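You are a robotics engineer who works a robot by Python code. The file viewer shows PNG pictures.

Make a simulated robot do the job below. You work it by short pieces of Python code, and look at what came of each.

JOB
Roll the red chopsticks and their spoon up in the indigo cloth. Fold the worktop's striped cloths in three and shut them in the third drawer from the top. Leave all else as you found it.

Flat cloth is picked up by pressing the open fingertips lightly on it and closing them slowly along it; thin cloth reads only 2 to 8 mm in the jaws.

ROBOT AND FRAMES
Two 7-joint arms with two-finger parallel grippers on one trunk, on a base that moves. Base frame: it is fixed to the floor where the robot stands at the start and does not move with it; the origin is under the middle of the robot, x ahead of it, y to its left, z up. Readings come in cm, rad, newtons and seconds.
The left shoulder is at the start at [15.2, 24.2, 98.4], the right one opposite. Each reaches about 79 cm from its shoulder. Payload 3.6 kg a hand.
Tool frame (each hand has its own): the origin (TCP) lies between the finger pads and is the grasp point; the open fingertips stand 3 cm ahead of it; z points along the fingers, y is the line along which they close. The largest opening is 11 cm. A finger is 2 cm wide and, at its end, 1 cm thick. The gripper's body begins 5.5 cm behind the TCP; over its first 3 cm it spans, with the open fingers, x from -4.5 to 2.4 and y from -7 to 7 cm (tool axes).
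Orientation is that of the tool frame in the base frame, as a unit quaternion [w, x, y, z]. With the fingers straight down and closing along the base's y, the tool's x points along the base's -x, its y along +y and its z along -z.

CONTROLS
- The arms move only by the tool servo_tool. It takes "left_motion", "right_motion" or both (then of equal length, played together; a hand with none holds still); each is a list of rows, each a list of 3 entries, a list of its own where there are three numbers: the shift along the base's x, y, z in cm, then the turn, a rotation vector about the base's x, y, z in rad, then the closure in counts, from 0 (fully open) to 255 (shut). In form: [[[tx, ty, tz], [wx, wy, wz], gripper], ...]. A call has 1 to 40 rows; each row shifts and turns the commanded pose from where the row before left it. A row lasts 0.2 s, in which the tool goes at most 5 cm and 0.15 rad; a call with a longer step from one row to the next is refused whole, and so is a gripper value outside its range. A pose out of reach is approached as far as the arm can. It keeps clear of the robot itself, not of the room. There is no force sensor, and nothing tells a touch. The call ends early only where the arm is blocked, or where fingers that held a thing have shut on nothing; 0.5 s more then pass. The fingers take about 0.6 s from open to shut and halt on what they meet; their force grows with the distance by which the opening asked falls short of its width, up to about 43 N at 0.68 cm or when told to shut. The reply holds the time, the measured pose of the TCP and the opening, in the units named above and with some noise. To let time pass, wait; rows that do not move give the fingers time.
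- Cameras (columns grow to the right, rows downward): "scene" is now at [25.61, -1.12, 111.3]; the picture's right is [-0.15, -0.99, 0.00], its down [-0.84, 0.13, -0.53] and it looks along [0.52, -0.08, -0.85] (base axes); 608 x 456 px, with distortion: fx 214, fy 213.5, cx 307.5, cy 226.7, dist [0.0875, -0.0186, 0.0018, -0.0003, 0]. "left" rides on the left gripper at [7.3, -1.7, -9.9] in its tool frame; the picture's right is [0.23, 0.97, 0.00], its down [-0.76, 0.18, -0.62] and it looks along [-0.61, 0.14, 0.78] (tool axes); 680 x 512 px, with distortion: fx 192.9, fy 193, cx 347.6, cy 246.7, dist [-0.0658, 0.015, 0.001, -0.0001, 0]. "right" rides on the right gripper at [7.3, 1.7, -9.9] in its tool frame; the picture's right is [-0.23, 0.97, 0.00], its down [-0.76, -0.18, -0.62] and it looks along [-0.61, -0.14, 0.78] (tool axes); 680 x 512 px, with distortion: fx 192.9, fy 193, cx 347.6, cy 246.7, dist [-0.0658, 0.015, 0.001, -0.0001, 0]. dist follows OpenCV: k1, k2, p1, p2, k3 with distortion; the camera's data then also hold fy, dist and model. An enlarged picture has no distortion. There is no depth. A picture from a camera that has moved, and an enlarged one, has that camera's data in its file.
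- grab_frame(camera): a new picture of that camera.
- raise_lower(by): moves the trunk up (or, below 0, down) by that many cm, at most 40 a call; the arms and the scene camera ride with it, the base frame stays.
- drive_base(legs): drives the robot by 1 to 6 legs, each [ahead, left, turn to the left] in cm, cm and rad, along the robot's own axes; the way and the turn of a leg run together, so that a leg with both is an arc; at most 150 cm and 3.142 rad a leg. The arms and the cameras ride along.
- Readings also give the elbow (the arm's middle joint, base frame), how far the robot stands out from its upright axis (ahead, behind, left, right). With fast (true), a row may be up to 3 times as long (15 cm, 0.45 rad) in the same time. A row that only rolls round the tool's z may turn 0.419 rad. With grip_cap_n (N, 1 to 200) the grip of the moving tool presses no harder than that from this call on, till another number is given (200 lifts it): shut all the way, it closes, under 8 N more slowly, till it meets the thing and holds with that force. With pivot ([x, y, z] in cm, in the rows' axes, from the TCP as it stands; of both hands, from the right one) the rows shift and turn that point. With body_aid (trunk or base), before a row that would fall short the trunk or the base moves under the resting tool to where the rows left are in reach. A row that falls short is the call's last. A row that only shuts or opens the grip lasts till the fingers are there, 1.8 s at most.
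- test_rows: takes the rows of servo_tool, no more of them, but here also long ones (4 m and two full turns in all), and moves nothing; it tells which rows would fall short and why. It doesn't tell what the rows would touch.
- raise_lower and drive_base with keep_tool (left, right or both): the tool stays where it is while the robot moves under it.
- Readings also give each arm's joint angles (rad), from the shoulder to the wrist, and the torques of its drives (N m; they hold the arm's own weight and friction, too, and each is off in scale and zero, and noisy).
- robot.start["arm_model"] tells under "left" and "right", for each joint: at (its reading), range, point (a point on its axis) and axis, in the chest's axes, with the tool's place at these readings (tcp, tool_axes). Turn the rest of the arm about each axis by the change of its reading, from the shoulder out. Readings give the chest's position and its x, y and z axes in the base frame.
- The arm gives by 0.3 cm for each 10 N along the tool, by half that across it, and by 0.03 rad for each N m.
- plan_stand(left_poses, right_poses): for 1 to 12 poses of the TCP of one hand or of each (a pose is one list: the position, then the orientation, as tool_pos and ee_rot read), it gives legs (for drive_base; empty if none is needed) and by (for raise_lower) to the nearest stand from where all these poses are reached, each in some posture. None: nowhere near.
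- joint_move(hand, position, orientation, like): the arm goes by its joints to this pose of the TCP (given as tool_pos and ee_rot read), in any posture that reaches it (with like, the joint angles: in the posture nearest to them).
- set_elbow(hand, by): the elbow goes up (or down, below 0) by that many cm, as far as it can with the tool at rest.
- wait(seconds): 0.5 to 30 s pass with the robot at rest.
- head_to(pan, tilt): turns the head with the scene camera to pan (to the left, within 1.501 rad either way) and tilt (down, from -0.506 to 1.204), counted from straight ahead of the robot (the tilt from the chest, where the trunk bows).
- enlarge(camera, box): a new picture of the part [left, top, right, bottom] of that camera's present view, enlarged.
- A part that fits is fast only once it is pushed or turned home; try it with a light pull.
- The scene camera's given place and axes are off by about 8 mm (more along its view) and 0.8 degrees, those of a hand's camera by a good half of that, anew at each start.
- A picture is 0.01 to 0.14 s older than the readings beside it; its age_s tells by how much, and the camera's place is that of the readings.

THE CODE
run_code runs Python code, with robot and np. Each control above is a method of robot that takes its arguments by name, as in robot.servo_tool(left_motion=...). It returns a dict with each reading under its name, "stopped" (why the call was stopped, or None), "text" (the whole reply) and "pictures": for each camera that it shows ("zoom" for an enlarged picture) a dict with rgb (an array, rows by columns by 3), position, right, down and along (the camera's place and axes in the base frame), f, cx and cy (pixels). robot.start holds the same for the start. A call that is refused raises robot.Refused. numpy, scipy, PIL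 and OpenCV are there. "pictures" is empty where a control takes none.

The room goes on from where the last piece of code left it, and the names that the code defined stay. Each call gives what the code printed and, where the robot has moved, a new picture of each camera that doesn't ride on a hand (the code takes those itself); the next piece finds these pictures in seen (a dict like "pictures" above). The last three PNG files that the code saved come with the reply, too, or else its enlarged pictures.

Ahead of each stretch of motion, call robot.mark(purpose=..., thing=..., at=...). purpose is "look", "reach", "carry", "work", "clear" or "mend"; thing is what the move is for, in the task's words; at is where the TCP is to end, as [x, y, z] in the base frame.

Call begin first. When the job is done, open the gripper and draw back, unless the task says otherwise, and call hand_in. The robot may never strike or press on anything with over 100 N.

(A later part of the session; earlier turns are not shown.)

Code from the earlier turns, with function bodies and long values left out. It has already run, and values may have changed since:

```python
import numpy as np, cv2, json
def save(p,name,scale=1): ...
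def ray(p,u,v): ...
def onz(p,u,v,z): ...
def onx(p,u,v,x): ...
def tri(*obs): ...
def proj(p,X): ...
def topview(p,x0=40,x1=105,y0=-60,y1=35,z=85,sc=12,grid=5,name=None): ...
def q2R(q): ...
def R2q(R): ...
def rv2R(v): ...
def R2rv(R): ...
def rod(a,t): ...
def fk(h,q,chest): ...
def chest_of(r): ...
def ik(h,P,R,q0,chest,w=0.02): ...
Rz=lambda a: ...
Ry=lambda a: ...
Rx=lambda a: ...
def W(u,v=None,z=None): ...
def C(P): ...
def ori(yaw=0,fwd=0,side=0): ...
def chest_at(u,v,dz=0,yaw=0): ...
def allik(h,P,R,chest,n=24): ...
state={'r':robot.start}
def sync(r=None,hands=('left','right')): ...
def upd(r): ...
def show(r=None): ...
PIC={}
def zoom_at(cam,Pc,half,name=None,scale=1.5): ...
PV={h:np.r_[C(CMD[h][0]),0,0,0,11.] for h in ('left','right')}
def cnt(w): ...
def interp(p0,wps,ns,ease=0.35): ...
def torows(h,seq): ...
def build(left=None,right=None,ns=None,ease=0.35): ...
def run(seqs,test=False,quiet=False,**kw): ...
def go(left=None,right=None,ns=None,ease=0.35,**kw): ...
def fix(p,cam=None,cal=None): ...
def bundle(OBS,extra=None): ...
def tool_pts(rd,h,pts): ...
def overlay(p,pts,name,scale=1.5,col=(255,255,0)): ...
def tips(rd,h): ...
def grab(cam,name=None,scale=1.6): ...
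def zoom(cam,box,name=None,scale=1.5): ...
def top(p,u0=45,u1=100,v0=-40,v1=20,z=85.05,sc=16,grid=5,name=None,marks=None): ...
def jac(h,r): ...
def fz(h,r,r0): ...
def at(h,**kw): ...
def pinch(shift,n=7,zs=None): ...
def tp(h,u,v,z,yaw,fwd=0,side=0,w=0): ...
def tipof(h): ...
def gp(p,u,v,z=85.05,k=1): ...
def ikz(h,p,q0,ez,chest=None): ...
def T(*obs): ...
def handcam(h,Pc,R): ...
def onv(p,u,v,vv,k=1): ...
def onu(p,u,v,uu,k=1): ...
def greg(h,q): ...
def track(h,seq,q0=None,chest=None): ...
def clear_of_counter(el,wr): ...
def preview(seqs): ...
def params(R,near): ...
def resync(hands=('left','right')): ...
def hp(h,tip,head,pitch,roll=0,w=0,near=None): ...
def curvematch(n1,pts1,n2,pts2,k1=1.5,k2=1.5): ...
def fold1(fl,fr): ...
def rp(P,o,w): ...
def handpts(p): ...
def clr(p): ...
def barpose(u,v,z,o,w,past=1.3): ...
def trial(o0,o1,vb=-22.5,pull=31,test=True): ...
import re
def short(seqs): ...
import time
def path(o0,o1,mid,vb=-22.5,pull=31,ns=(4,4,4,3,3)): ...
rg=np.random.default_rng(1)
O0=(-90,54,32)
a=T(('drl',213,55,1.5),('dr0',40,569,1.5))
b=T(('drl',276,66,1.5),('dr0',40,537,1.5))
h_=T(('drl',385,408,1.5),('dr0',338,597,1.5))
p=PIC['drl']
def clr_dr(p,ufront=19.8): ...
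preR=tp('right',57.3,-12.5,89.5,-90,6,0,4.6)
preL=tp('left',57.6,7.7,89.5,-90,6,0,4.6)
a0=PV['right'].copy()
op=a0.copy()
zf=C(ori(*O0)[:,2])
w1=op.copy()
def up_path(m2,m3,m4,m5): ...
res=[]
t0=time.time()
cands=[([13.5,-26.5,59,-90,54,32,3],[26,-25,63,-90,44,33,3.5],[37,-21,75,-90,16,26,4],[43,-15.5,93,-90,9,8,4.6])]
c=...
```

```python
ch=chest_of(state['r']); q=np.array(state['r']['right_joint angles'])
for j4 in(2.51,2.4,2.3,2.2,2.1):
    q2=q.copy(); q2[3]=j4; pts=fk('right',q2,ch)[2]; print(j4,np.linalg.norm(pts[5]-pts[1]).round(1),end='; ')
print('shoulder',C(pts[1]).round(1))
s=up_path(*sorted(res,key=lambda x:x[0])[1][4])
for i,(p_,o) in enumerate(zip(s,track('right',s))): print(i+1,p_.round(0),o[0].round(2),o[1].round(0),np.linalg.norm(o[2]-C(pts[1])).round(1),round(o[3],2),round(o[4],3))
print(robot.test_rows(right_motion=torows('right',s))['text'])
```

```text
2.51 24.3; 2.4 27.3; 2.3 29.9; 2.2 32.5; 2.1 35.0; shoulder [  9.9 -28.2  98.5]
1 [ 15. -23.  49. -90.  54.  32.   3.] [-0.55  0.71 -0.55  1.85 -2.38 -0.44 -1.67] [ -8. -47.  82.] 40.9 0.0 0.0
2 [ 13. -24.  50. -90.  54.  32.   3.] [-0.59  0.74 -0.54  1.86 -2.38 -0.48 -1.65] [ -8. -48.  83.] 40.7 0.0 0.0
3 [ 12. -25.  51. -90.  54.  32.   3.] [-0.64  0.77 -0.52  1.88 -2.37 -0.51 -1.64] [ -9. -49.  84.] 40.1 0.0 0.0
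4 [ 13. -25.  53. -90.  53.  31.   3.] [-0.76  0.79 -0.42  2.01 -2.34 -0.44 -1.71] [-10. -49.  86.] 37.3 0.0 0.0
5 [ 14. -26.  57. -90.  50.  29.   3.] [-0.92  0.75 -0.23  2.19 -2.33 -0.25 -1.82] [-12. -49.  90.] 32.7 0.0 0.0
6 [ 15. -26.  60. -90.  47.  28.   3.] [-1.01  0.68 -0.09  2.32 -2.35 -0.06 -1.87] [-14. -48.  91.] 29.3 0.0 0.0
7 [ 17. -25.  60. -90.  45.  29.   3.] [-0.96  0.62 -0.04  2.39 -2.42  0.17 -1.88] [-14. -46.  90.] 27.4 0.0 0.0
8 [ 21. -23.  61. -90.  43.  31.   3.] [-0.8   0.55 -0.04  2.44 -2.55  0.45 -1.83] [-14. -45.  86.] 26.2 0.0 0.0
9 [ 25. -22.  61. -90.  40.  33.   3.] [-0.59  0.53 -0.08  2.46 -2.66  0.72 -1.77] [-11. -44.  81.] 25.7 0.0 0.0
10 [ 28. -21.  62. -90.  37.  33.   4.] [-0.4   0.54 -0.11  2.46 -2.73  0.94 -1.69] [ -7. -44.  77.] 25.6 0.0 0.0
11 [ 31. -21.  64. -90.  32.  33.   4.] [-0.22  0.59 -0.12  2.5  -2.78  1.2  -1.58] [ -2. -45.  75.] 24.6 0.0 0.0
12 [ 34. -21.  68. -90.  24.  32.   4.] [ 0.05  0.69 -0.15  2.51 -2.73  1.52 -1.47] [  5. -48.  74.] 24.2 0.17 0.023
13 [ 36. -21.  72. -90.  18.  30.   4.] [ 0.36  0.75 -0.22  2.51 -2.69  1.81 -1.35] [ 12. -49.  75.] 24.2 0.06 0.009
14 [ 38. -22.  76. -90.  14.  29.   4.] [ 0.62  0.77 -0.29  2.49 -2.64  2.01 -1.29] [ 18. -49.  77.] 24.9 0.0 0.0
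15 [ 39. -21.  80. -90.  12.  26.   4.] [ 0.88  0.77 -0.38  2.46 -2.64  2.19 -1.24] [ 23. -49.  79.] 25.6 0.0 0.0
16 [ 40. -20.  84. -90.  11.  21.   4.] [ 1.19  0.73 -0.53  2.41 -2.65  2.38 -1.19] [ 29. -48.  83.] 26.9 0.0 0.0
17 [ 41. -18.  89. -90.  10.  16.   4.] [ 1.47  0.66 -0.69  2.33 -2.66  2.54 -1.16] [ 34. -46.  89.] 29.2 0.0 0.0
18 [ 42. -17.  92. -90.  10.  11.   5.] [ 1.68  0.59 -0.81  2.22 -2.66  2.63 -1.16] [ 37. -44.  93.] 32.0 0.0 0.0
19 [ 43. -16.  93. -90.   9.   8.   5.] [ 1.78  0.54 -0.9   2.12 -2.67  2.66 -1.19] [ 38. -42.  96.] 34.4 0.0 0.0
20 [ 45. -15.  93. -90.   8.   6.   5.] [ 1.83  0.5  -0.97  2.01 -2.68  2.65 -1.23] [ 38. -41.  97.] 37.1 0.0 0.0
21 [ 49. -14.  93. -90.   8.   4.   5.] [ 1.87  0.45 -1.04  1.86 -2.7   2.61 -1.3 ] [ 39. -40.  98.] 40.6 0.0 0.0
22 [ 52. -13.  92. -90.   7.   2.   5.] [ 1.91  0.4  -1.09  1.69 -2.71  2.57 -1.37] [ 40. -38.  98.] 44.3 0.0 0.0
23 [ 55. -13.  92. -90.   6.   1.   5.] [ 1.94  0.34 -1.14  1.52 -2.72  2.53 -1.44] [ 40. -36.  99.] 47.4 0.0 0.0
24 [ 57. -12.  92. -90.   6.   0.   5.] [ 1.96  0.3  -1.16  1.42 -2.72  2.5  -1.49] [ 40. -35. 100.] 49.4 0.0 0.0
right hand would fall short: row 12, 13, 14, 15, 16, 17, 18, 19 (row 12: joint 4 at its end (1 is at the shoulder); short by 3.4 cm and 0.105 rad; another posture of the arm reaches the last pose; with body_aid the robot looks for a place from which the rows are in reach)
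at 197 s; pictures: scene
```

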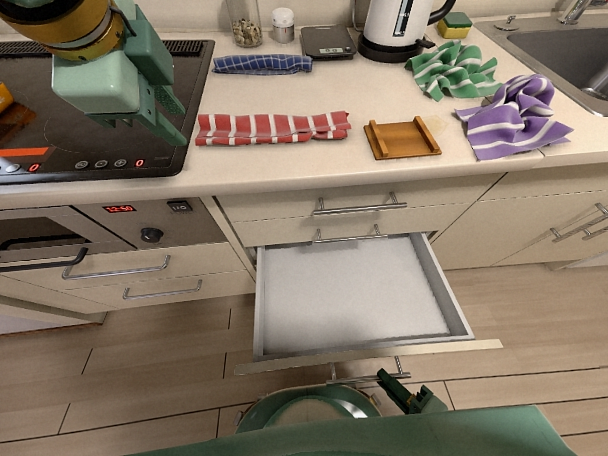

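```python
SH={'right':C(fk('right',state['r']['right_joint angles'],ch)[2][1]),'left':C(fk('left',state['r']['left_joint angles'],ch)[2][1])}
WL=np.linalg.norm(fk('right',q,ch)[0]-fk('right',q,ch)[2][5]); print(WL)
def wd(h,p): return np.linalg.norm(p[:3]-WL*C(ori(*p[3:6])[:,2])-SH[h])
res=[]; t0=time.time()
while time.time()-t0<40:
    c_=([rg.uniform(13,15),rg.uniform(-29,-25),rg.uniform(58,60),-90,rg.uniform(45,54),rg.uniform(28,38),3],[rg.uniform(25,31),rg.uniform(-32,-20),rg.uniform(60,63),-90,rg.uniform(22,44),rg.uniform(20,38),3.5],[rg.uniform(37,40),rg.uniform(-30,-16),rg.uniform(73,77),-90,rg.uniform(3,18),rg.uniform(8,30),4],[43,rg.uniform(-22,-14),93,-90,7,rg.uniform(3,12),4.6])
    s=up_path(*c_)
    md=min(wd('right',p_) for p_ in s)
    if md<26: continue
    rows=torows('right',s)
    mt=max(np.linalg.norm(x[0]) for x in rows); mr=max(np.linalg.norm(x[1]) for x in rows)
    if mt>5.3 or mr>.149: continue
    c=np.min([clr_dr(p_) for p_ in s[2:]],0)
    if c[:5].min()<1.5: continue
    tx=robot.test_rows(right_motion=rows)['text']
    n=len(re.findall(r'\d+',tx.split('(')[0])) if 'short' in tx.split('(')[0] else 0
    res.append((n,round(md,1),round(mt,1),c.tolist(),[np.round(x).tolist() for x in c_],tx[:150],c_))
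print(len(res),sum(x[0]==0 for x in res))
for x in sorted(res,key=lambda x:(x[0],-x[1]))[:8]: print(x[:6])
```

```text
18.99733373112003
16 15
(0, np.float64(27.6), np.float64(5.2), [1.5, 2.8, 8.4, 1.5, 3.7, 1.4], [[13.0, -28.0, 59.0, -90.0, 47.0, 38.0, 3.0], [29.0, -30.0, 62.0, -90.0, 23.0, 33.0, 4.0], [38.0, -27.0, 74.0, -90.0, 9.0, 27.0, 4.0], [43.0, -21.0, 93.0, -90.0, 7.0, 5.0, 5.0]], 'every row is in reach')
(0, np.float64(27.4), np.float64(5.0), [1.9, 3.2, 9.1, 1.7, 4.5, 1.4], [[13.0, -27.0, 60.0, -90.0, 47.0, 37.0, 3.0], [29.0, -29.0, 62.0, -90.0, 23.0, 37.0, 4.0], [38.0, -30.0, 77.0, -90.0, 8.0, 29.0, 4.0], [43.0, -22.0, 93.0, -90.0, 7.0, 6.0, 5.0]], 'every row is in reach')
(0, np.float64(27.1), np.float64(5.2), [1.6, 3.3, 8.9, 2.0, 4.6, 1.4], [[14.0, -28.0, 59.0, -90.0, 52.0, 37.0, 3.0], [30.0, -28.0, 62.0, -90.0, 27.0, 34.0, 4.0], [37.0, -28.0, 76.0, -90.0, 3.0, 26.0, 4.0], [43.0, -17.0, 93.0, -90.0, 7.0, 9.0, 5.0]], 'every row is in reach')
(0, np.float64(27.0), np.float64(5.3), [2.0, 3.0, 8.3, 1.6, 4.5, 1.4], [[15.0, -26.0, 60.0, -90.0, 48.0, 28.0, 3.0], [31.0, -31.0, 63.0, -90.0, 29.0, 35.0, 4.0], [38.0, -29.0, 76.0, -90.0, 7.0, 21.0, 4.0], [43.0, -20.0, 93.0, -90.0, 7.0, 10.0, 5.0]], 'every row is in reach')
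(0, np.float64(26.8), np.float64(4.8), [1.9, 3.1, 9.4, 1.7, 4.1, 1.4], [[14.0, -27.0, 59.0, -90.0, 52.0, 37.0, 3.0], [28.0, -28.0, 63.0, -90.0, 30.0, 38.0, 4.0], [38.0, -25.0, 76.0, -90.0, 5.0, 27.0, 4.0], [43.0, -20.0, 93.0, -90.0, 7.0, 5.0, 5.0]], 'every row is in reach')
(0, np.float64(26.6), np.float64(5.0), [1.6, 3.3, 8.9, 2.1, 4.7, 1.4], [[14.0, -27.0, 59.0, -90.0, 48.0, 34.0, 3.0], [30.0, -26.0, 62.0, -90.0, 28.0, 36.0, 4.0], [37.0, -26.0, 76.0, -90.0, 5.0, 27.0, 4.0], [43.0, -19.0, 93.0, -90.0, 7.0, 7.0, 5.0]], 'every row is in reach')
(0, np.float64(26.5), np.float64(5.2), [2.1, 3.3, 9.0, 1.7, 4.5, 1.4], [[13.0, -26.0, 60.0, -90.0, 48.0, 33.0, 3.0], [29.0, -28.0, 63.0, -90.0, 30.0, 36.0, 4.0], [38.0, -28.0, 76.0, -90.0, 8.0, 26.0, 4.0], [43.0, -19.0, 93.0, -90.0, 7.0, 8.0, 5.0]], 'every row is in reach')
(0, np.float64(26.5), np.float64(5.1), [1.6, 3.0, 8.0, 1.8, 4.1, 1.4], [[15.0, -28.0, 59.0, -90.0, 53.0, 33.0, 3.0], [31.0, -32.0, 62.0, -90.0, 35.0, 34.0, 4.0], [38.0, -24.0, 75.0, -90.0, 11.0, 29.0, 4.0], [43.0, -17.0, 93.0, -90.0, 7.0, 10.0, 5.0]], 'every row is in reach')
at 197 s; pictures: scene
```

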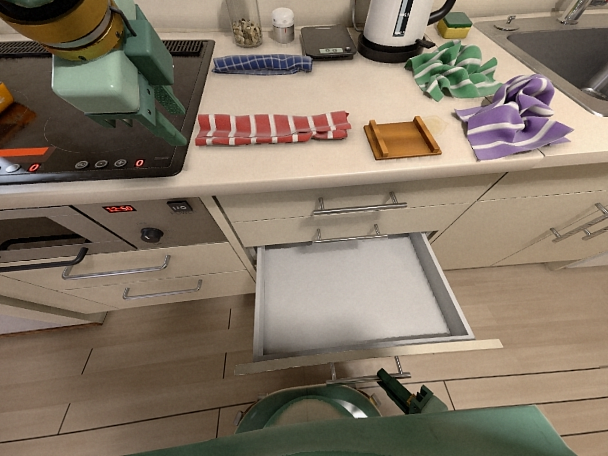

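```python
c_=([13.5,-27.5,60,-90,49,36,3],[29,-29,63,-90,26,36,3.5],[37,-28,76,-90,6,27,4],[41.5,-20,93.5,-90,7,7,4.6])
sR=np.r_[[op],interp(op,[w1,*c_,preR],[2,3,5,4,5,5])]
n=len(sR); sL=np.r_[[PV['left']]*(n-7),interp(PV['left'],[preL],[7],ease=0.1)]
print(np.min([clr_dr(p_) for p_ in sR[2:]],0),min(wd('right',p_) for p_ in sR))
rows=torows('right',sR); mt=max(np.linalg.norm(x[0]) for x in rows); mr=max(np.linalg.norm(x[1]) for x in rows); print(mt,mr)
tx=short({'right':sR,'left':sL}); print(tx)
if 'every row' in tx and mt<5 and mr<.15:
    robot.mark(purpose='clear',thing='handle of the third drawer',at=W(sR[5][:3]).tolist())
    robot.mark(purpose='reach',thing='folded red striped cloth',at=W(preR[:3]).tolist())
    r=run({'right':sR,'left':sL}); print(C(r['right_elbow']),C(r['left_elbow']))
    grab('left','rs1l'); grab('right','rs1r')
```

```text
[2.5 3.7 9.6 2.6 5.1 1.4] 27.015152026373162
4.914892448467209 0.12101945298174174
every row is in reach
right rows 25 max step 4.91 cm 0.121 rad
left rows 25 max step 1.87 cm 0.068 rad
t 203.0 stopped None
  left uvz [57.25  7.68 92.85] err [-0.04 -0.02  0.02] rot [ 0.001 -0.002 -0.   ] w 4.52 q [2.2, 0.43, -1.52, 1.45, 2.4, -2.1, 0.17] tau [15.39, 0.19, 6.0, -1.38, -0.09, -0.07, -0.07]
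  right uvz [ 56.91 -12.61  92.19] err [-0.08 -0.11  0.06] rot [-0.001  0.001 -0.003] w 4.46 q [2.08, 0.34, -1.35, 1.42, -2.41, 2.27, -1.31] tau [15.97, -0.15, 5.83, 0.74, -0.1, -0.43, 0.41]
[ 39.93070371 -35.91070733 103.01      ] [ 38.44057434  30.61062469 106.        ]
at 203 s; pictures: scene, rs1l.png, rs1r.png
```

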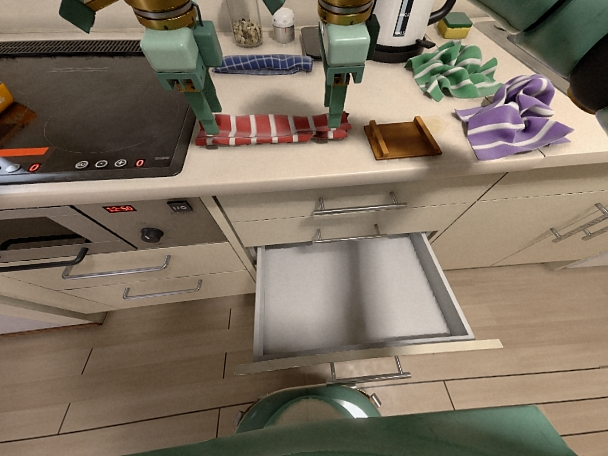

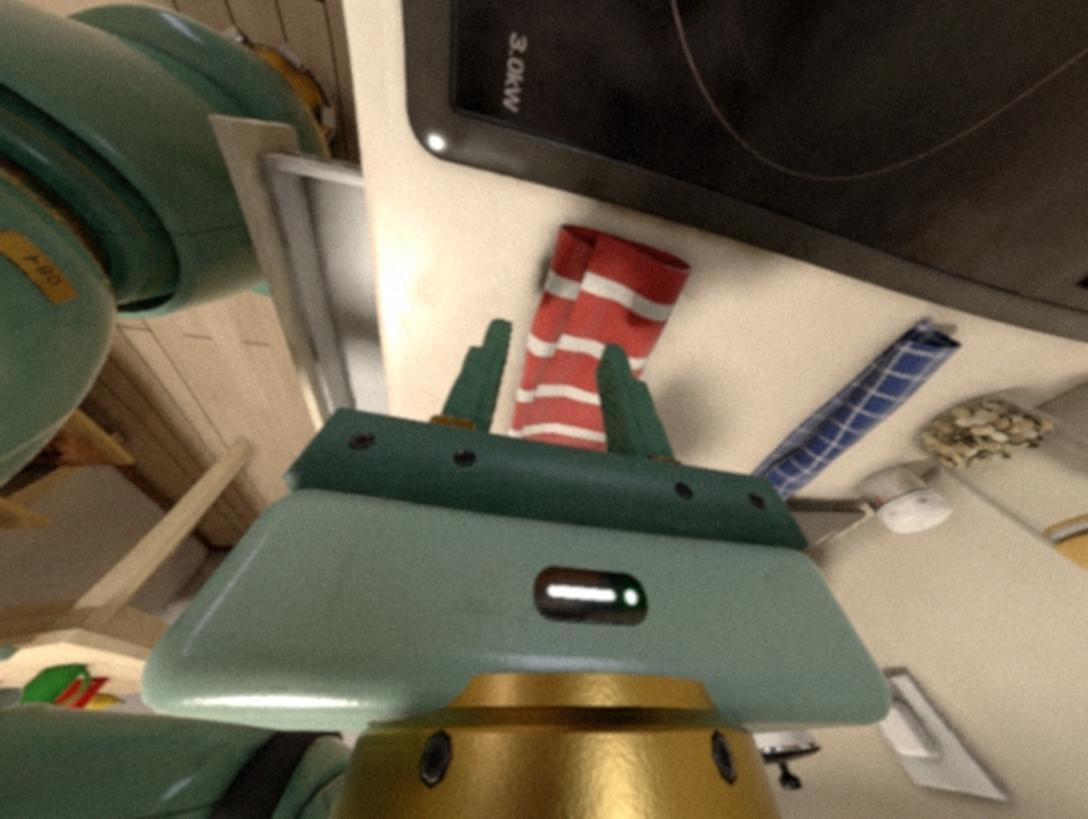

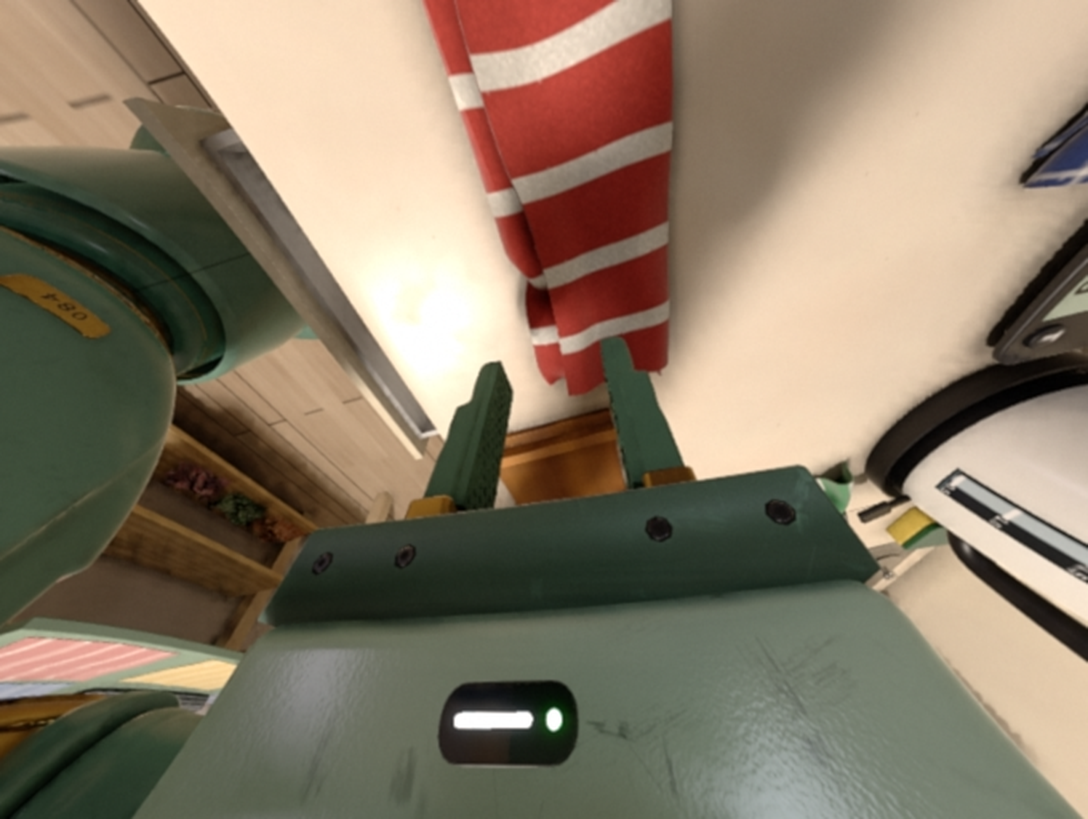

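```python
pl,pr=PIC['rs1l'],PIC['rs1r']
print('L edge',gp(pl,545,287,85.8,1.6),gp(pl,527,342,85.8,1.6),'hem',gp(pl,581,281,86.2,1.6),gp(pl,558,340,86.2,1.6),'far',gp(pl,668,315,86.2,1.6))
print('R edge',gp(pr,531,336,85.8,1.6),gp(pr,526,295,85.8,1.6),gp(pr,489,205,85.8,1.6),'hem',gp(pr,560,345,86.3,1.6),gp(pr,546,282,86.3,1.6),'far',gp(pr,669,312,86,1.6))
FLOOR=45.1
def both(u,z,fwd,w=0,vc=-2.4,half=10.1,side=(0,0),du=(0.0,0.0)):
    return tp('left',u+du[0],vc+half,z,-90,fwd,side[0],w),tp('right',u+du[1],vc-half,z,-90,fwd,side[1],w)
def seq2(wps,ns,start=None,ease=0.35):
    st_=start or (PV['left'],PV['right'])
    return {'left':interp(st_[0],[w[0] for w in wps],ns,ease),'right':interp(st_[1],[w[1] for w in wps],ns,ease)}
def info(sq,skip=0,test=True):
    for h in sq:
        rows=torows(h,sq[h]); print(h,'clr',np.min([clr_dr(p_) for p_ in sq[h][skip:]],0),'wd %.1f'%min(wd(h,p_) for p_ in sq[h]),'step %.1f %.3f'%(max(np.linalg.norm(x[0]) for x in rows),max(np.linalg.norm(x[1]) for x in rows)))
    preview(sq)
    if test: tx=robot.test_rows(**{h+'_motion':torows(h,s) for h,s in sq.items()})['text']; print(tx); return 'every row' in tx
wps=[both(57,93,6),both(40,91,4,vc=-6),both(37.5,72,4,vc=-12),both(40,57,18,vc=-15),both(45,49,32,vc=-15),both(44,46.6,32,vc=-15)]
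sq=seq2(wps,[3,5,5,5,4,2]); info(sq,7)
```

```text
L edge [56.71  9.47 85.8 ] [56.36  5.86 85.8 ] hem [58.51 10.32 86.2 ] [58.13  6.55 86.2 ] far [64.34  9.45 86.2 ]
R edge [ 56.17 -12.53  85.8 ] [ 56.61 -10.19  85.8 ] [56.25 -5.79 85.8 ] hem [ 57.63 -13.31  86.3 ] [57.79 -9.67 86.3 ] far [ 64.07 -13.25  86.  ]
left clr [ 8.1  1.8 -0.3  3.3  3.   1.3] wd 33.5 step 4.9 0.081
right clr [ 7.8  1.8 -0.1  3.3  3.   0.6] wd 27.1 step 4.9 0.081
left q_end [ 1.42  0.04 -2.14  1.54  0.84 -1.5   0.93] elbow_end [36. 19. 81.] min clear 8.3 j5 range 0.84 2.61 j7 0.17 0.93 err 0.00 0.000
right q_end [ 1.78  0.41 -2.57  1.8  -2.86  0.97  0.3 ] elbow_end [ 38. -39.  91.] min clear 9.2 j5 range -2.86 -2.31 j7 -1.36 0.30 err 0.46 0.251
right hand would fall short: row 18, 19, 20, 21, 22, 23 (row 18: joint 3, 5 at its end (1 is at the shoulder); short by 0.4 cm and 0.017 rad; another posture of the arm reaches the last pose; with body_aid the robot looks for a place from which the rows are in reach)
at 203 s; pictures: scene
```

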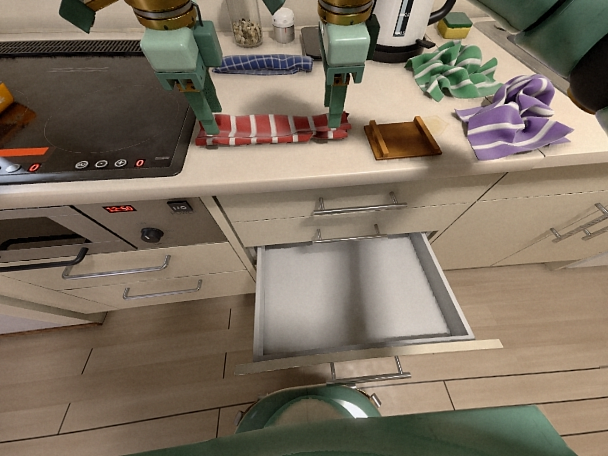

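```python
for vc,lean,sd in[(-12,30,12),(-12,30,20),(-16,30,12),(-16,30,20),(-16,24,8),(-19,28,10),(-16,30,28)]:
    uA=43.0 if lean>=28 else 41
    wps=[both(57,93,6),both(40,91,4,vc=-6,side=(0,sd*.2)),both(37,72,4,vc=vc*.8,side=(0,sd*.7)),both(38,58,17,vc=vc,side=(0,sd)),both(uA,49.2,lean,vc=vc,side=(0,sd)),both(uA-.5,46.8,lean,vc=vc,side=(0,sd))]
    sq=seq2(wps,[3,5,5,5,4,2]); print('---',vc,lean,sd); info(sq,7)
```

```text
--- -12 30 12
left clr [7.4 2.7 1.3 3.8 4.6 1.5] wd 32.0 step 4.8 0.075
right clr [7.1 2.5 1.2 3.7 4.  0.7] wd 26.5 step 4.8 0.075
left q_end [ 1.42  0.14 -2.14  1.67  0.82 -1.52  0.93] elbow_end [36. 22. 81.] min clear 8.6 j5 range 0.82 2.61 j7 0.17 0.96 err 0.00 0.000
right q_end [ 0.32  0.67 -0.63  1.84 -2.86  0.92 -1.26] elbow_end [ 11. -46.  73.] min clear 12.8 j5 range -2.86 -2.30 j7 -1.36 -0.30 err 0.32 0.172
right hand would fall short: row 18, 19, 20, 21, 22, 23, 24 (row 18: joint 5 at its end (1 is at the shoulder); short by 0.8 cm and 0.017 rad; another posture of the arm reaches the last pose; with body_aid the robot looks for a place from which the rows are in reach)
--- -12 30 20
left clr [7.4 2.7 1.3 3.8 4.6 1.5] wd 32.0 step 4.8 0.075
right clr [7.  2.5 1.2 3.7 3.6 0.6] wd 26.2 step 4.8 0.075
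left q_end [ 1.42  0.14 -2.14  1.67  0.82 -1.52  0.93] elbow_end [36. 22. 81.] min clear 8.6 j5 range 0.82 2.61 j7 0.17 0.96 err 0.00 0.000
right q_end [ 0.21  0.57 -0.47  1.84 -2.86  0.92 -1.43] elbow_end [  8. -44.  71.] min clear 12.7 j5 range -2.86 -2.29 j7 -1.43 -0.77 err 0.08 0.043
right hand would fall short: row 20, 21, 22, 24 (row 20: joint 5 at its end (1 is at the shoulder); short by 2.5 cm and 0.07 rad; another posture of the arm reaches the last pose; with body_aid the robot looks for a place from which the rows are in reach)
--- -16 30 12
left clr [7.4 2.7 1.3 3.8 4.6 1.5] wd 33.4 step 5.0 0.075
right clr [7.1 2.5 1.2 3.7 4.  0.7] wd 26.0 step 5.0 0.075
left q_end [ 1.45  0.   -2.17  1.56  0.9  -1.5   0.96] elbow_end [36. 18. 82.] min clear 8.3 j5 range 0.90 2.61 j7 0.17 0.98 err 0.00 0.000
right q_end [ 0.21  0.66 -0.47  1.85 -2.86  0.92 -1.37] elbow_end [  8. -46.  73.] min clear 12.9 j5 range -2.86 -2.30 j7 -1.37 -0.63 err 0.21 0.112
right hand would fall short: row 19, 20, 21, 22, 23 (row 19: joint 5 at its end (1 is at the shoulder); short by 2.3 cm and 0.052 rad; another posture of the arm reaches the last pose; with body_aid the robot looks for a place from which the rows are in reach)
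--- -16 30 20
left clr [7.4 2.7 1.3 3.8 4.6 1.5] wd 33.4 step 5.0 0.075
right clr [7.  2.5 1.2 3.7 3.6 0.6] wd 25.9 step 5.0 0.075
left q_end [ 1.45  0.   -2.17  1.56  0.9  -1.5   0.96] elbow_end [36. 18. 82.] min clear 8.3 j5 range 0.90 2.61 j7 0.17 0.98 err 0.00 0.000
right q_end [ 0.41  0.88 -0.84  1.84 -2.86  0.69 -0.95] elbow_end [ 13. -51.  77.] min clear 12.7 j5 range -2.86 -2.29 j7 -1.36 -0.77 err 0.00 0.000
every row is in reach
--- -16 24 8
left clr [6.9 2.7 2.  3.8 5.5 1.6] wd 33.4 step 5.0 0.059
right clr [6.6 2.5 2.  3.7 5.2 0.8] wd 26.1 step 5.0 0.060
left q_end [ 1.45  0.02 -2.13  1.59  0.99 -1.48  0.89] elbow_end [36. 18. 82.] min clear 8.3 j5 range 0.99 2.61 j7 0.17 0.97 err 0.00 0.000
right q_end [ 0.79  0.95 -1.27  1.89 -2.86  0.94 -0.75] elbow_end [ 19. -52.  80.] min clear 13.0 j5 range -2.86 -2.30 j7 -1.36 -0.36 err 0.26 0.141
right hand would fall short: row 18, 19, 20, 21, 22, 23, 24 (row 18: joint 5 at its end (1 is at the shoulder); short by 0.6 cm and 0.017 rad; another posture of the arm reaches the last pose; with body_aid the robot looks for a place from which the rows are in reach)
--- -19 28 10
left clr [7.8 2.7 1.  3.8 4.2 1.6] wd 34.3 step 5.2 0.063
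right clr [7.6 2.5 1.  3.7 3.8 0.7] wd 25.8 step 5.2 0.063
left q_end [ 1.46 -0.09 -2.17  1.46  0.98 -1.45  0.91] elbow_end [36. 15. 83.] min clear 8.5 j5 range 0.98 2.61 j7 0.17 0.98 err 0.00 0.000
right q_end [ 0.29  0.8  -0.59  1.85 -2.86  0.92 -1.21] elbow_end [ 10. -49.  75.] min clear 12.9 j5 range -2.86 -2.30 j7 -1.36 -0.68 err 0.16 0.085
right hand would fall short: row 19, 20, 21, 22, 23, 24 (row 19: joint 5 at its end (1 is at the shoulder); short by 0.9 cm and 0.017 rad; another posture of the arm reaches the last pose; with body_aid the robot looks for a place from which the rows are in reach)
--- -16 30 28
left clr [7.4 2.7 1.3 3.8 4.6 1.5] wd 33.4 step 5.0 0.075
right clr [7.1 2.2 1.2 3.6 3.  0.4] wd 25.9 step 5.1 0.075
left q_end [ 1.45  0.   -2.17  1.56  0.9  -1.5   0.96] elbow_end [36. 18. 82.] min clear 8.3 j5 range 0.90 2.61 j7 0.17 0.98 err 0.00 0.000
right q_end [ 0.51  0.95 -0.97  1.76 -2.49  0.44 -1.08] elbow_end [ 14. -52.  79.] min clear 12.5 j5 range -2.52 -2.28 j7 -1.36 -0.89 err 0.00 0.000
every row is in reach
at 203 s; pictures: scene
```

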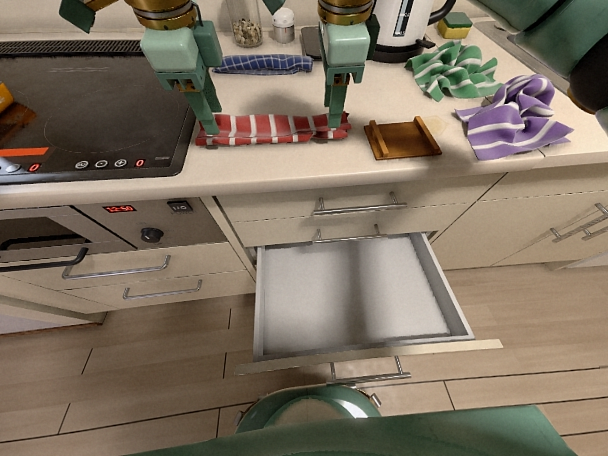

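```python
r0=state['r']
gL=tp('left',58.15,7.7,85.15,-90,4,0,4.6); gR=tp('right',57.7,-12.6,85.25,-90,4,9,4.5)
robot.mark(purpose='reach',thing='folded red striped cloth',at=W(gR[:3]).tolist())
r=go([gL],[gR],[5],ease=0.2)
print(fz('left',r,r0),fz('right',r,r0))
zoom('left',[270,130,450,300],'a'); zoom('right',[260,130,450,300],'b')
```

```text
left rows 5 max step 1.22 cm 0.010 rad
right rows 5 max step 1.20 cm 0.045 rad
t 204.3 stopped None
  left uvz [57.94  7.68 88.54] err [-0.   -0.02  0.05] rot [-0.    -0.004  0.001] w 4.52 q [2.11, 0.43, -1.52, 1.44, 2.33, -2.05, 0.13] tau [15.05, -0.02, 6.17, -1.01, -0.12, 0.01, -0.04]
  right uvz [ 57.43 -13.15  87.88] err [-0.06 -0.08  0.02] rot [-0.004 -0.002 -0.003] w 4.46 q [1.89, 0.41, -1.21, 1.48, -2.4, 2.15, -1.28] tau [16.01, -0.08, 5.54, 1.26, 0.1, -0.44, 0.31]
0.38323691731336124 0.17115847382359442
at 204 s; pictures: scene, a.png, b.png
```

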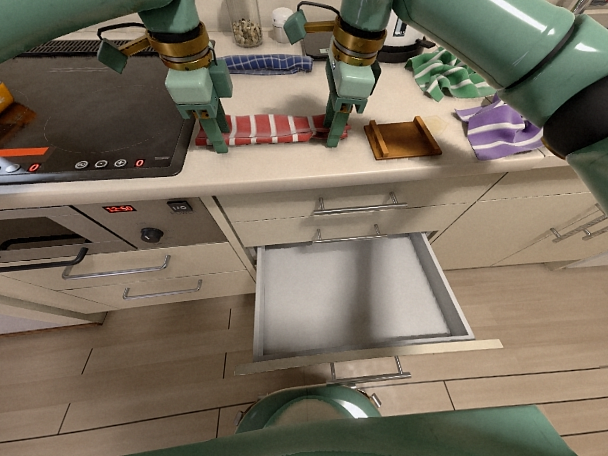

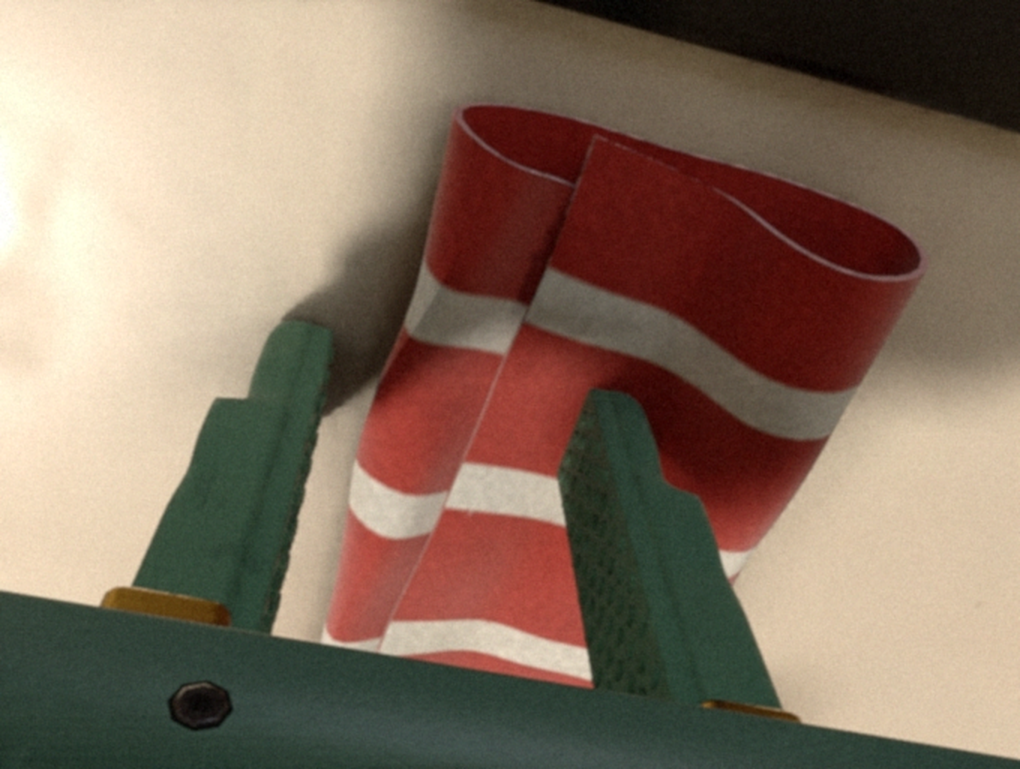

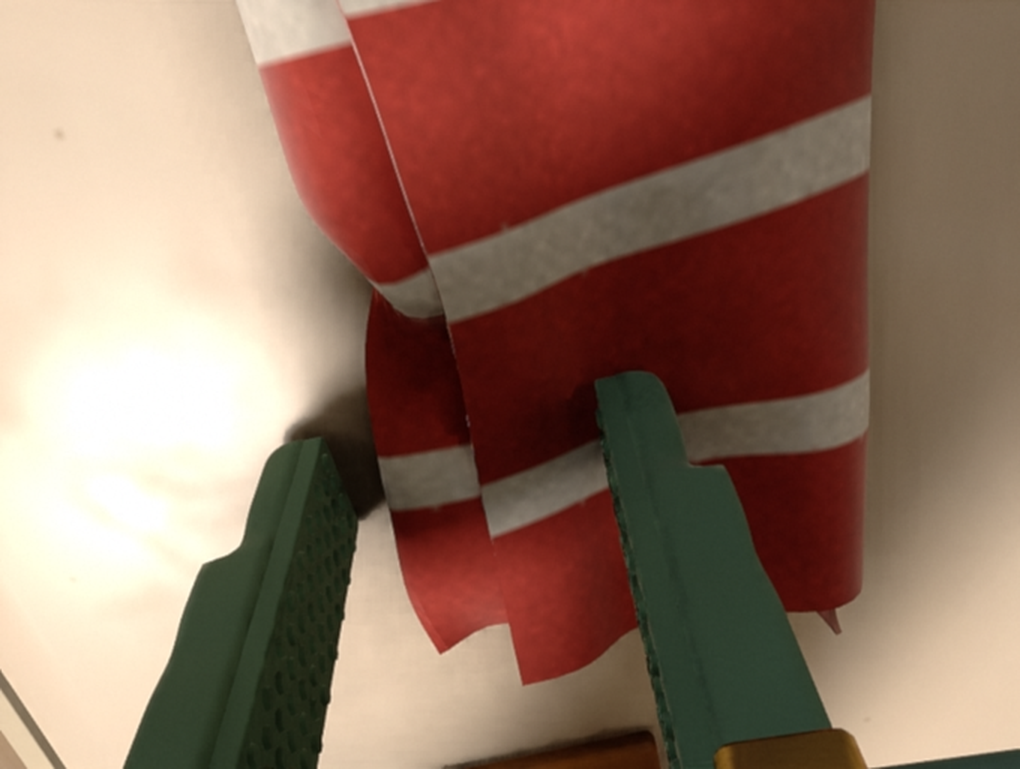

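```python
robot.mark(purpose='reach',thing='folded red striped cloth',at=W(PV['right'][:3]+[1.7,0,-.2]).tolist())
r=pinch({'left':[1.7,0],'right':[1.7,0]},n=8,zs={'left':PV['left'][2]-0.2,'right':PV['right'][2]-0.2})
print(fz('left',r,r0),fz('right',r,r0))
zoom('left',[270,130,450,300],'a'); zoom('right',[260,130,450,300],'b'); zoom('scene',[185,80,365,200],'c')
```

```text
left rows 9 max step 0.29 cm 0.000 rad
right rows 9 max step 0.29 cm 0.000 rad
t 206.2 stopped None
  left uvz [59.46  7.53 88.62] err [-0.18 -0.17  0.33] rot [-0.003 -0.004  0.001] w 0.48 q [2.1, 0.39, -1.51, 1.34, 2.31, -2.06, 0.08] tau [14.07, 1.2, 4.3, -1.06, -0.53, -0.39, -0.05]
  right uvz [ 59.   -13.13  87.93] err [-0.2  -0.06  0.27] rot [ 0.001 -0.001  0.   ] w 0.6 q [1.9, 0.38, -1.22, 1.38, -2.39, 2.13, -1.33] tau [14.53, 0.35, 3.43, 0.77, -0.43, -0.42, 0.36]
3.4033903489109836 4.25040550781978
at 206 s; pictures: scene, a.png, b.png, c.png
```

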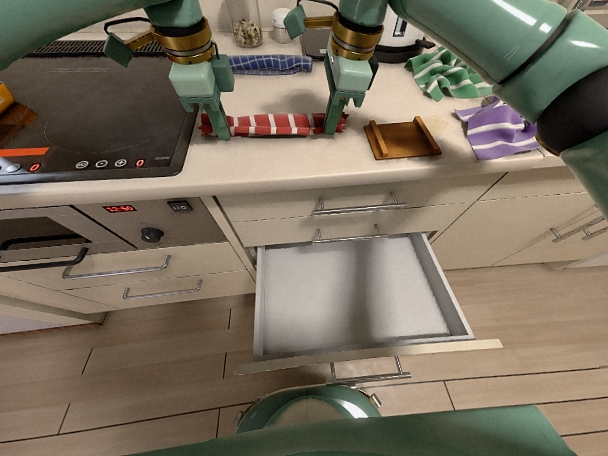

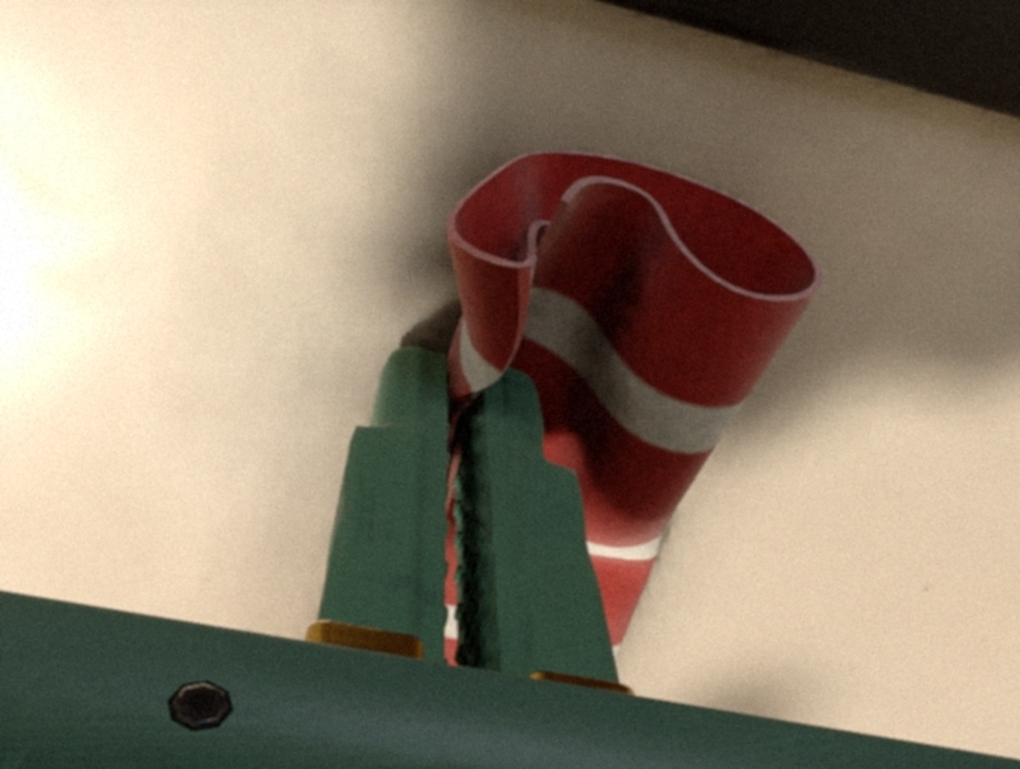

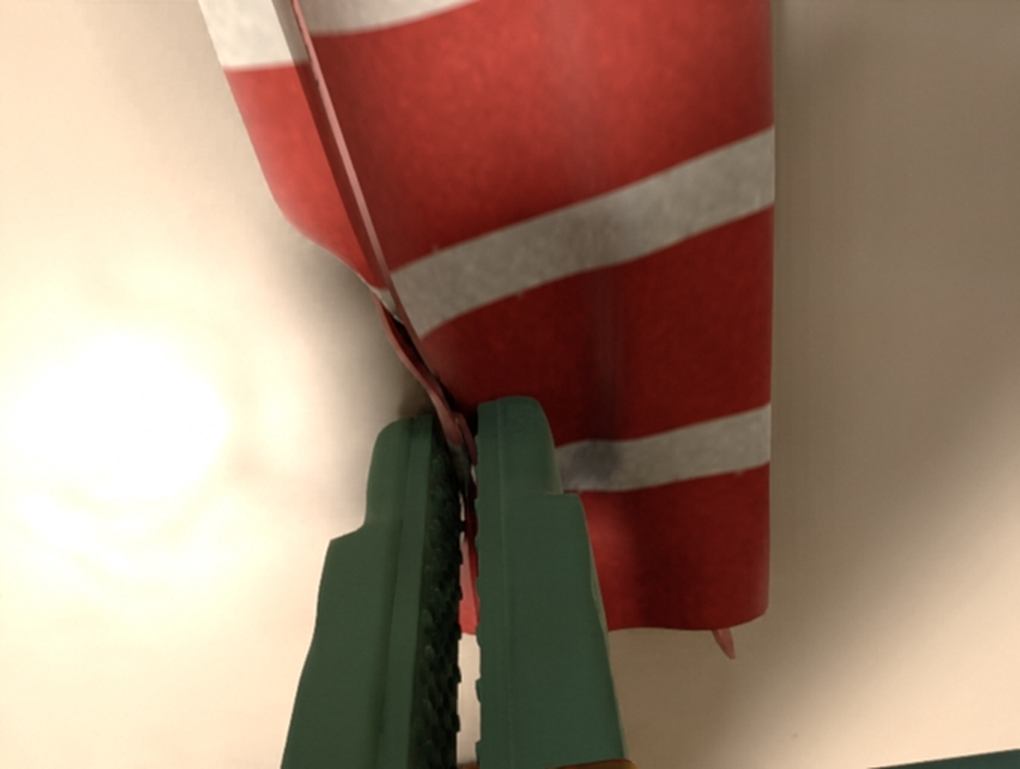

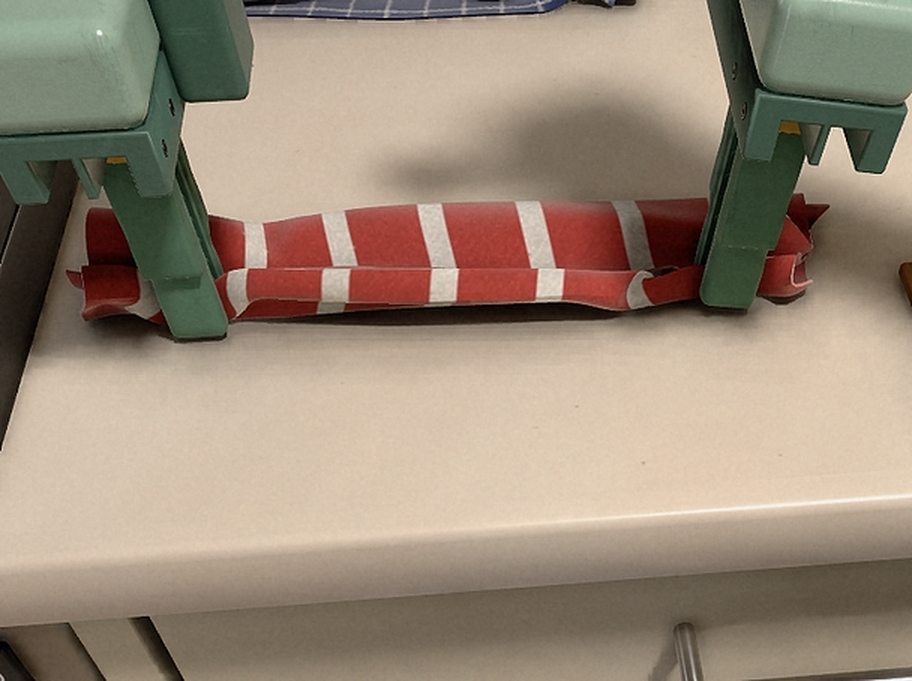

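```python
vc=-16.5; hf=10.15
wps=[both(57.5,93,6,vc=-3,half=hf,side=(0,9)),both(40.5,91.5,4,vc=-7,half=hf,side=(0,9)),both(37,73,4,vc=-13,half=hf,side=(0,15)),both(38,58,17,vc=vc,half=hf,side=(0,21)),both(42.6,50.5,29,vc=vc,half=hf,side=(0,22)),both(42.3,47,30,vc=vc,half=hf,side=(0,22))]
sq=seq2(wps,[4,6,6,5,4,2]); ok=info(sq,10)
if ok:
    sq=seq2(wps[:5],[4,6,6,5,5],ease=0.25)
    if info(sq,10):
        robot.mark(purpose='carry',thing='folded red striped cloth',at=W(wps[4][1][:3]).tolist())
        r=run(sq); print(C(r['right_elbow']),C(r['left_elbow']))
        grab('left','a'); grab('right','b'); zoom('scene',[240,200,460,350],'c')
```

```text
left clr [7.2 2.9 1.1 3.9 4.8 1.8] wd 33.8 step 4.1 0.065
right clr [7.  2.5 0.8 3.7 3.7 0.7] wd 25.8 step 4.1 0.065
left q_end [ 1.45 -0.01 -2.17  1.56  0.91 -1.51  0.97] elbow_end [36. 17. 82.] min clear 8.4 j5 range 0.91 2.61 j7 0.09 0.98 err 0.00 0.000
right q_end [ 0.51  0.96 -0.98  1.83 -2.82  0.57 -0.83] elbow_end [ 14. -52.  79.] min clear 12.8 j5 range -2.82 -2.25 j7 -1.36 -0.83 err 0.00 0.000
every row is in reach
left clr [9.2 2.9 1.1 3.9 4.8 5.3] wd 33.8 step 4.1 0.060
right clr [8.8 2.5 1.1 3.7 3.7 4.2] wd 25.8 step 4.1 0.063
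left q_end [ 1.53  0.02 -2.13  1.66  1.01 -1.57  0.97] elbow_end [38. 18. 84.] min clear 8.4 j5 range 1.01 2.61 j7 0.09 0.98 err 0.00 0.000
right q_end [ 0.55  1.02 -0.98  1.94 -2.79  0.67 -0.84] elbow_end [ 15. -54.  81.] min clear 12.8 j5 range -2.79 -2.25 j7 -1.36 -0.84 err 0.00 0.000
every row is in reach
left rows 26 max step 4.07 cm 0.060 rad
right rows 26 max step 4.10 cm 0.063 rad
t 211.8 stopped None
  left uvz [41.02 -6.48 53.47] err [-0.12 -0.13 -0.  ] rot [ 0.001 -0.    -0.002] w 0.28 q [1.52, 0.02, -2.12, 1.67, 1.01, -1.58, 0.97] tau [11.5, -1.13, 4.87, 1.7, -0.3, -0.56, -0.04]
  right uvz [ 41.14 -27.86  52.56] err [-0.11 -0.09 -0.02] rot [-0.001  0.002 -0.005] w 0.28 q [0.5, 1.01, -0.91, 1.95, -2.78, 0.7, -0.89] tau [5.22, 6.78, 4.39, 4.02, -0.28, -0.65, 0.4]
[ 13.87062866 -53.32543352  80.29      ] [37.54388881 18.30412011 84.01      ]
at 212 s; pictures: scene, a.png, b.png, c.png
```

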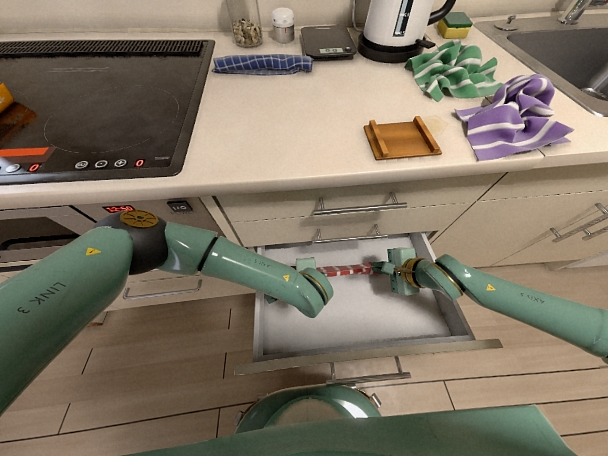

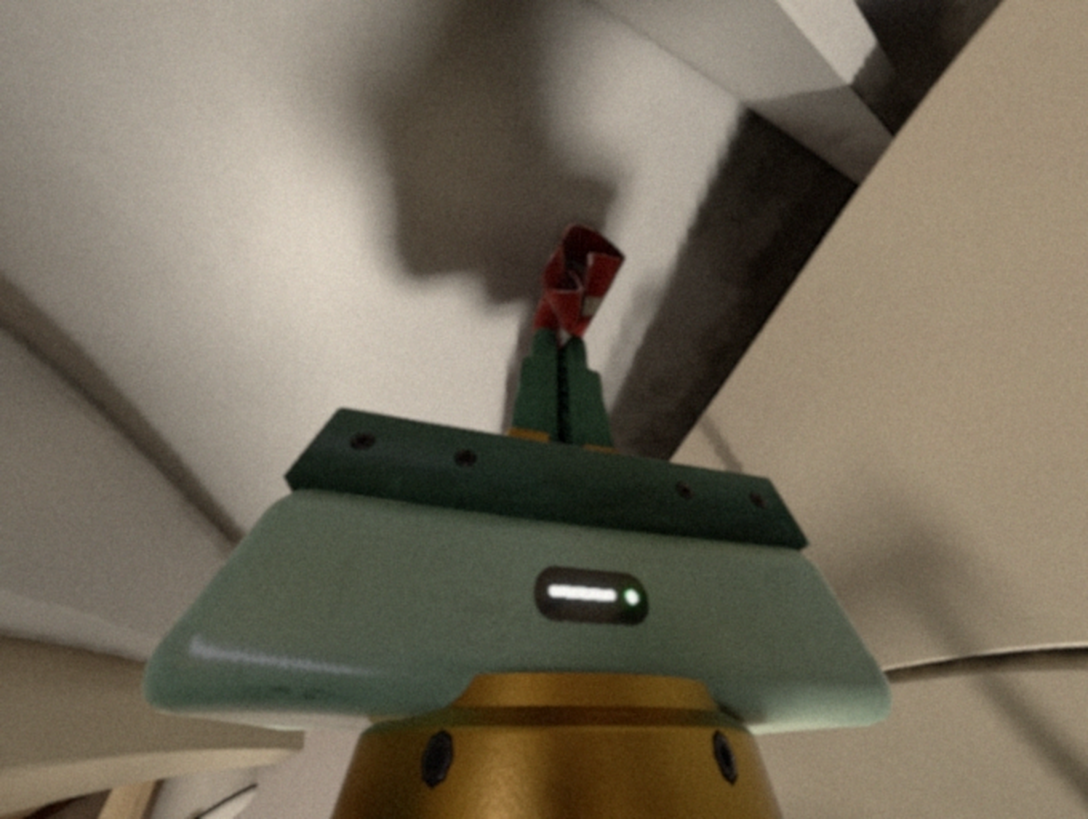

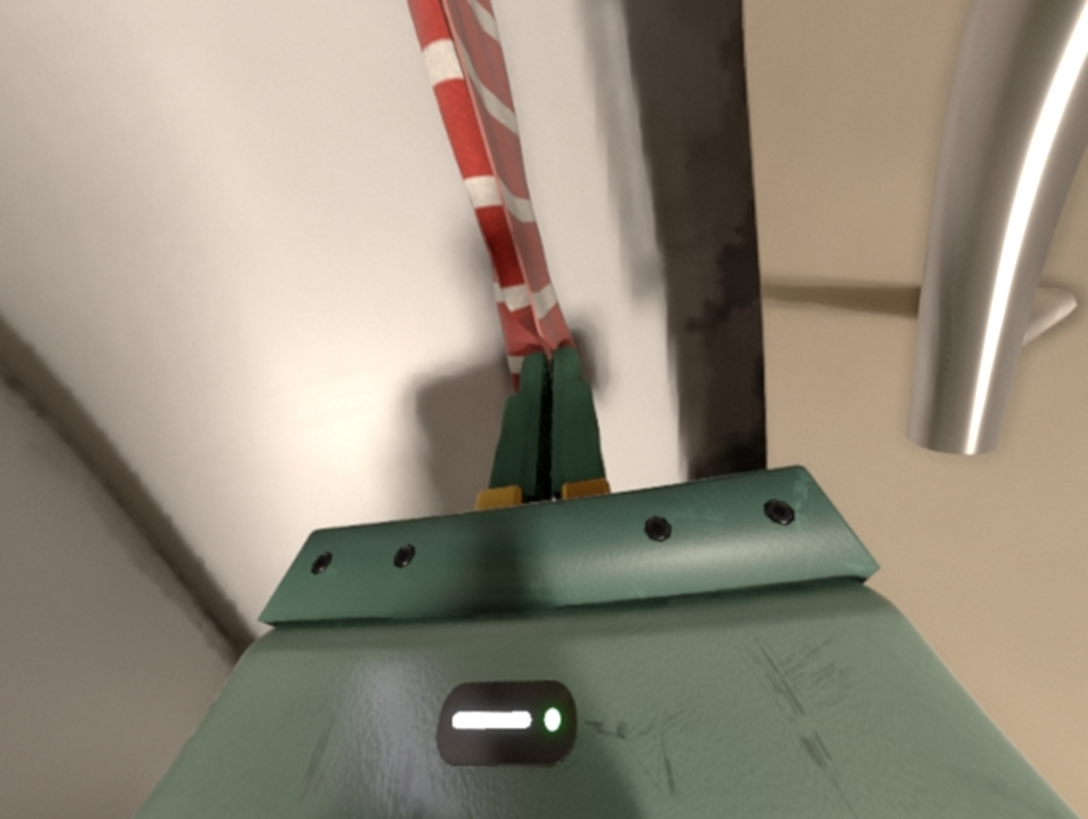

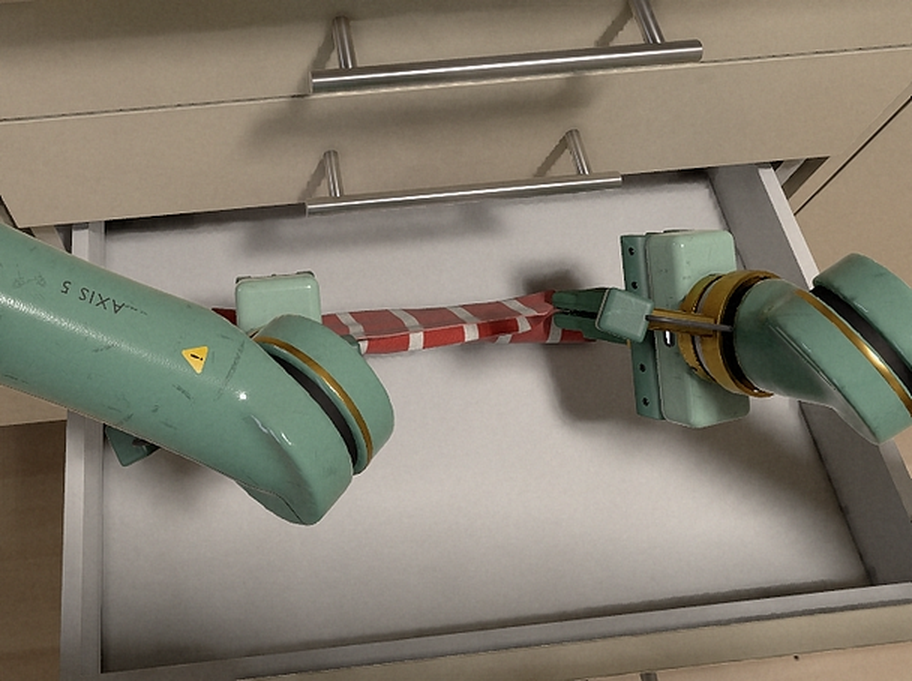

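```python
pa=PIC['a']
zoom('left',[295,120,415,230],'a2'); zoom('right',[250,90,420,260],'b2')
# floor: left wall's bottom edge seen by the left camera (wall at v=6.5)
for vv in(6.3,6.6): print(onv(pa,590,5,vv,1.6),onv(pa,748,108,vv,1.6),onv(pa,857,184,vv,1.6),'top',onv(pa,778,5,vv,1.6),onv(pa,848,86,vv,1.6))
print('scene floor edge',[gp(PIC['c'],103,660,z,1.5) for z in(44,45,46)],[gp(PIC['c'],105,222,z,1.5) for z in(44,45,46)])
print('front wall foot',onu(pa,5,272,22.8,1.6),onu(pa,235,540,22.8,1.6),onu(PIC['b'],5,322,22.8,1.6),onu(PIC['b'],250,635,22.8,1.6))
print(C(fix(pa)['position']),C(fix(PIC['b'])['position']))
```

```text
[43.   6.3 45.9] [54.   6.3 46.3] [71.6  6.3 46.9] top [45.5  6.3 52.2] [51.2  6.3 52.4]
[43.5  6.6 45. ] [55.1  6.6 45.4] [73.7  6.6 46.1] top [46.2  6.6 51.7] [52.2  6.6 51.9]
scene floor edge [array([24.27,  6.56, 44.  ]), array([24.2 ,  6.39, 45.  ]), array([24.14,  6.22, 46.  ])] [array([56.26,  6.74, 44.  ]), array([55.72,  6.57, 45.  ]), array([55.19,  6.4 , 46.  ])]
front wall foot [22.8 -7.  41.4] [ 22.8 -27.1  42.4] [ 22.8 -19.7  44.4] [ 22.8 -37.4  44.3]
[34.27742398  1.07237909 61.40436645] [ 37.2082744  -24.07498067  63.77043035]
at 212 s; pictures: a2.png, b2.png
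```

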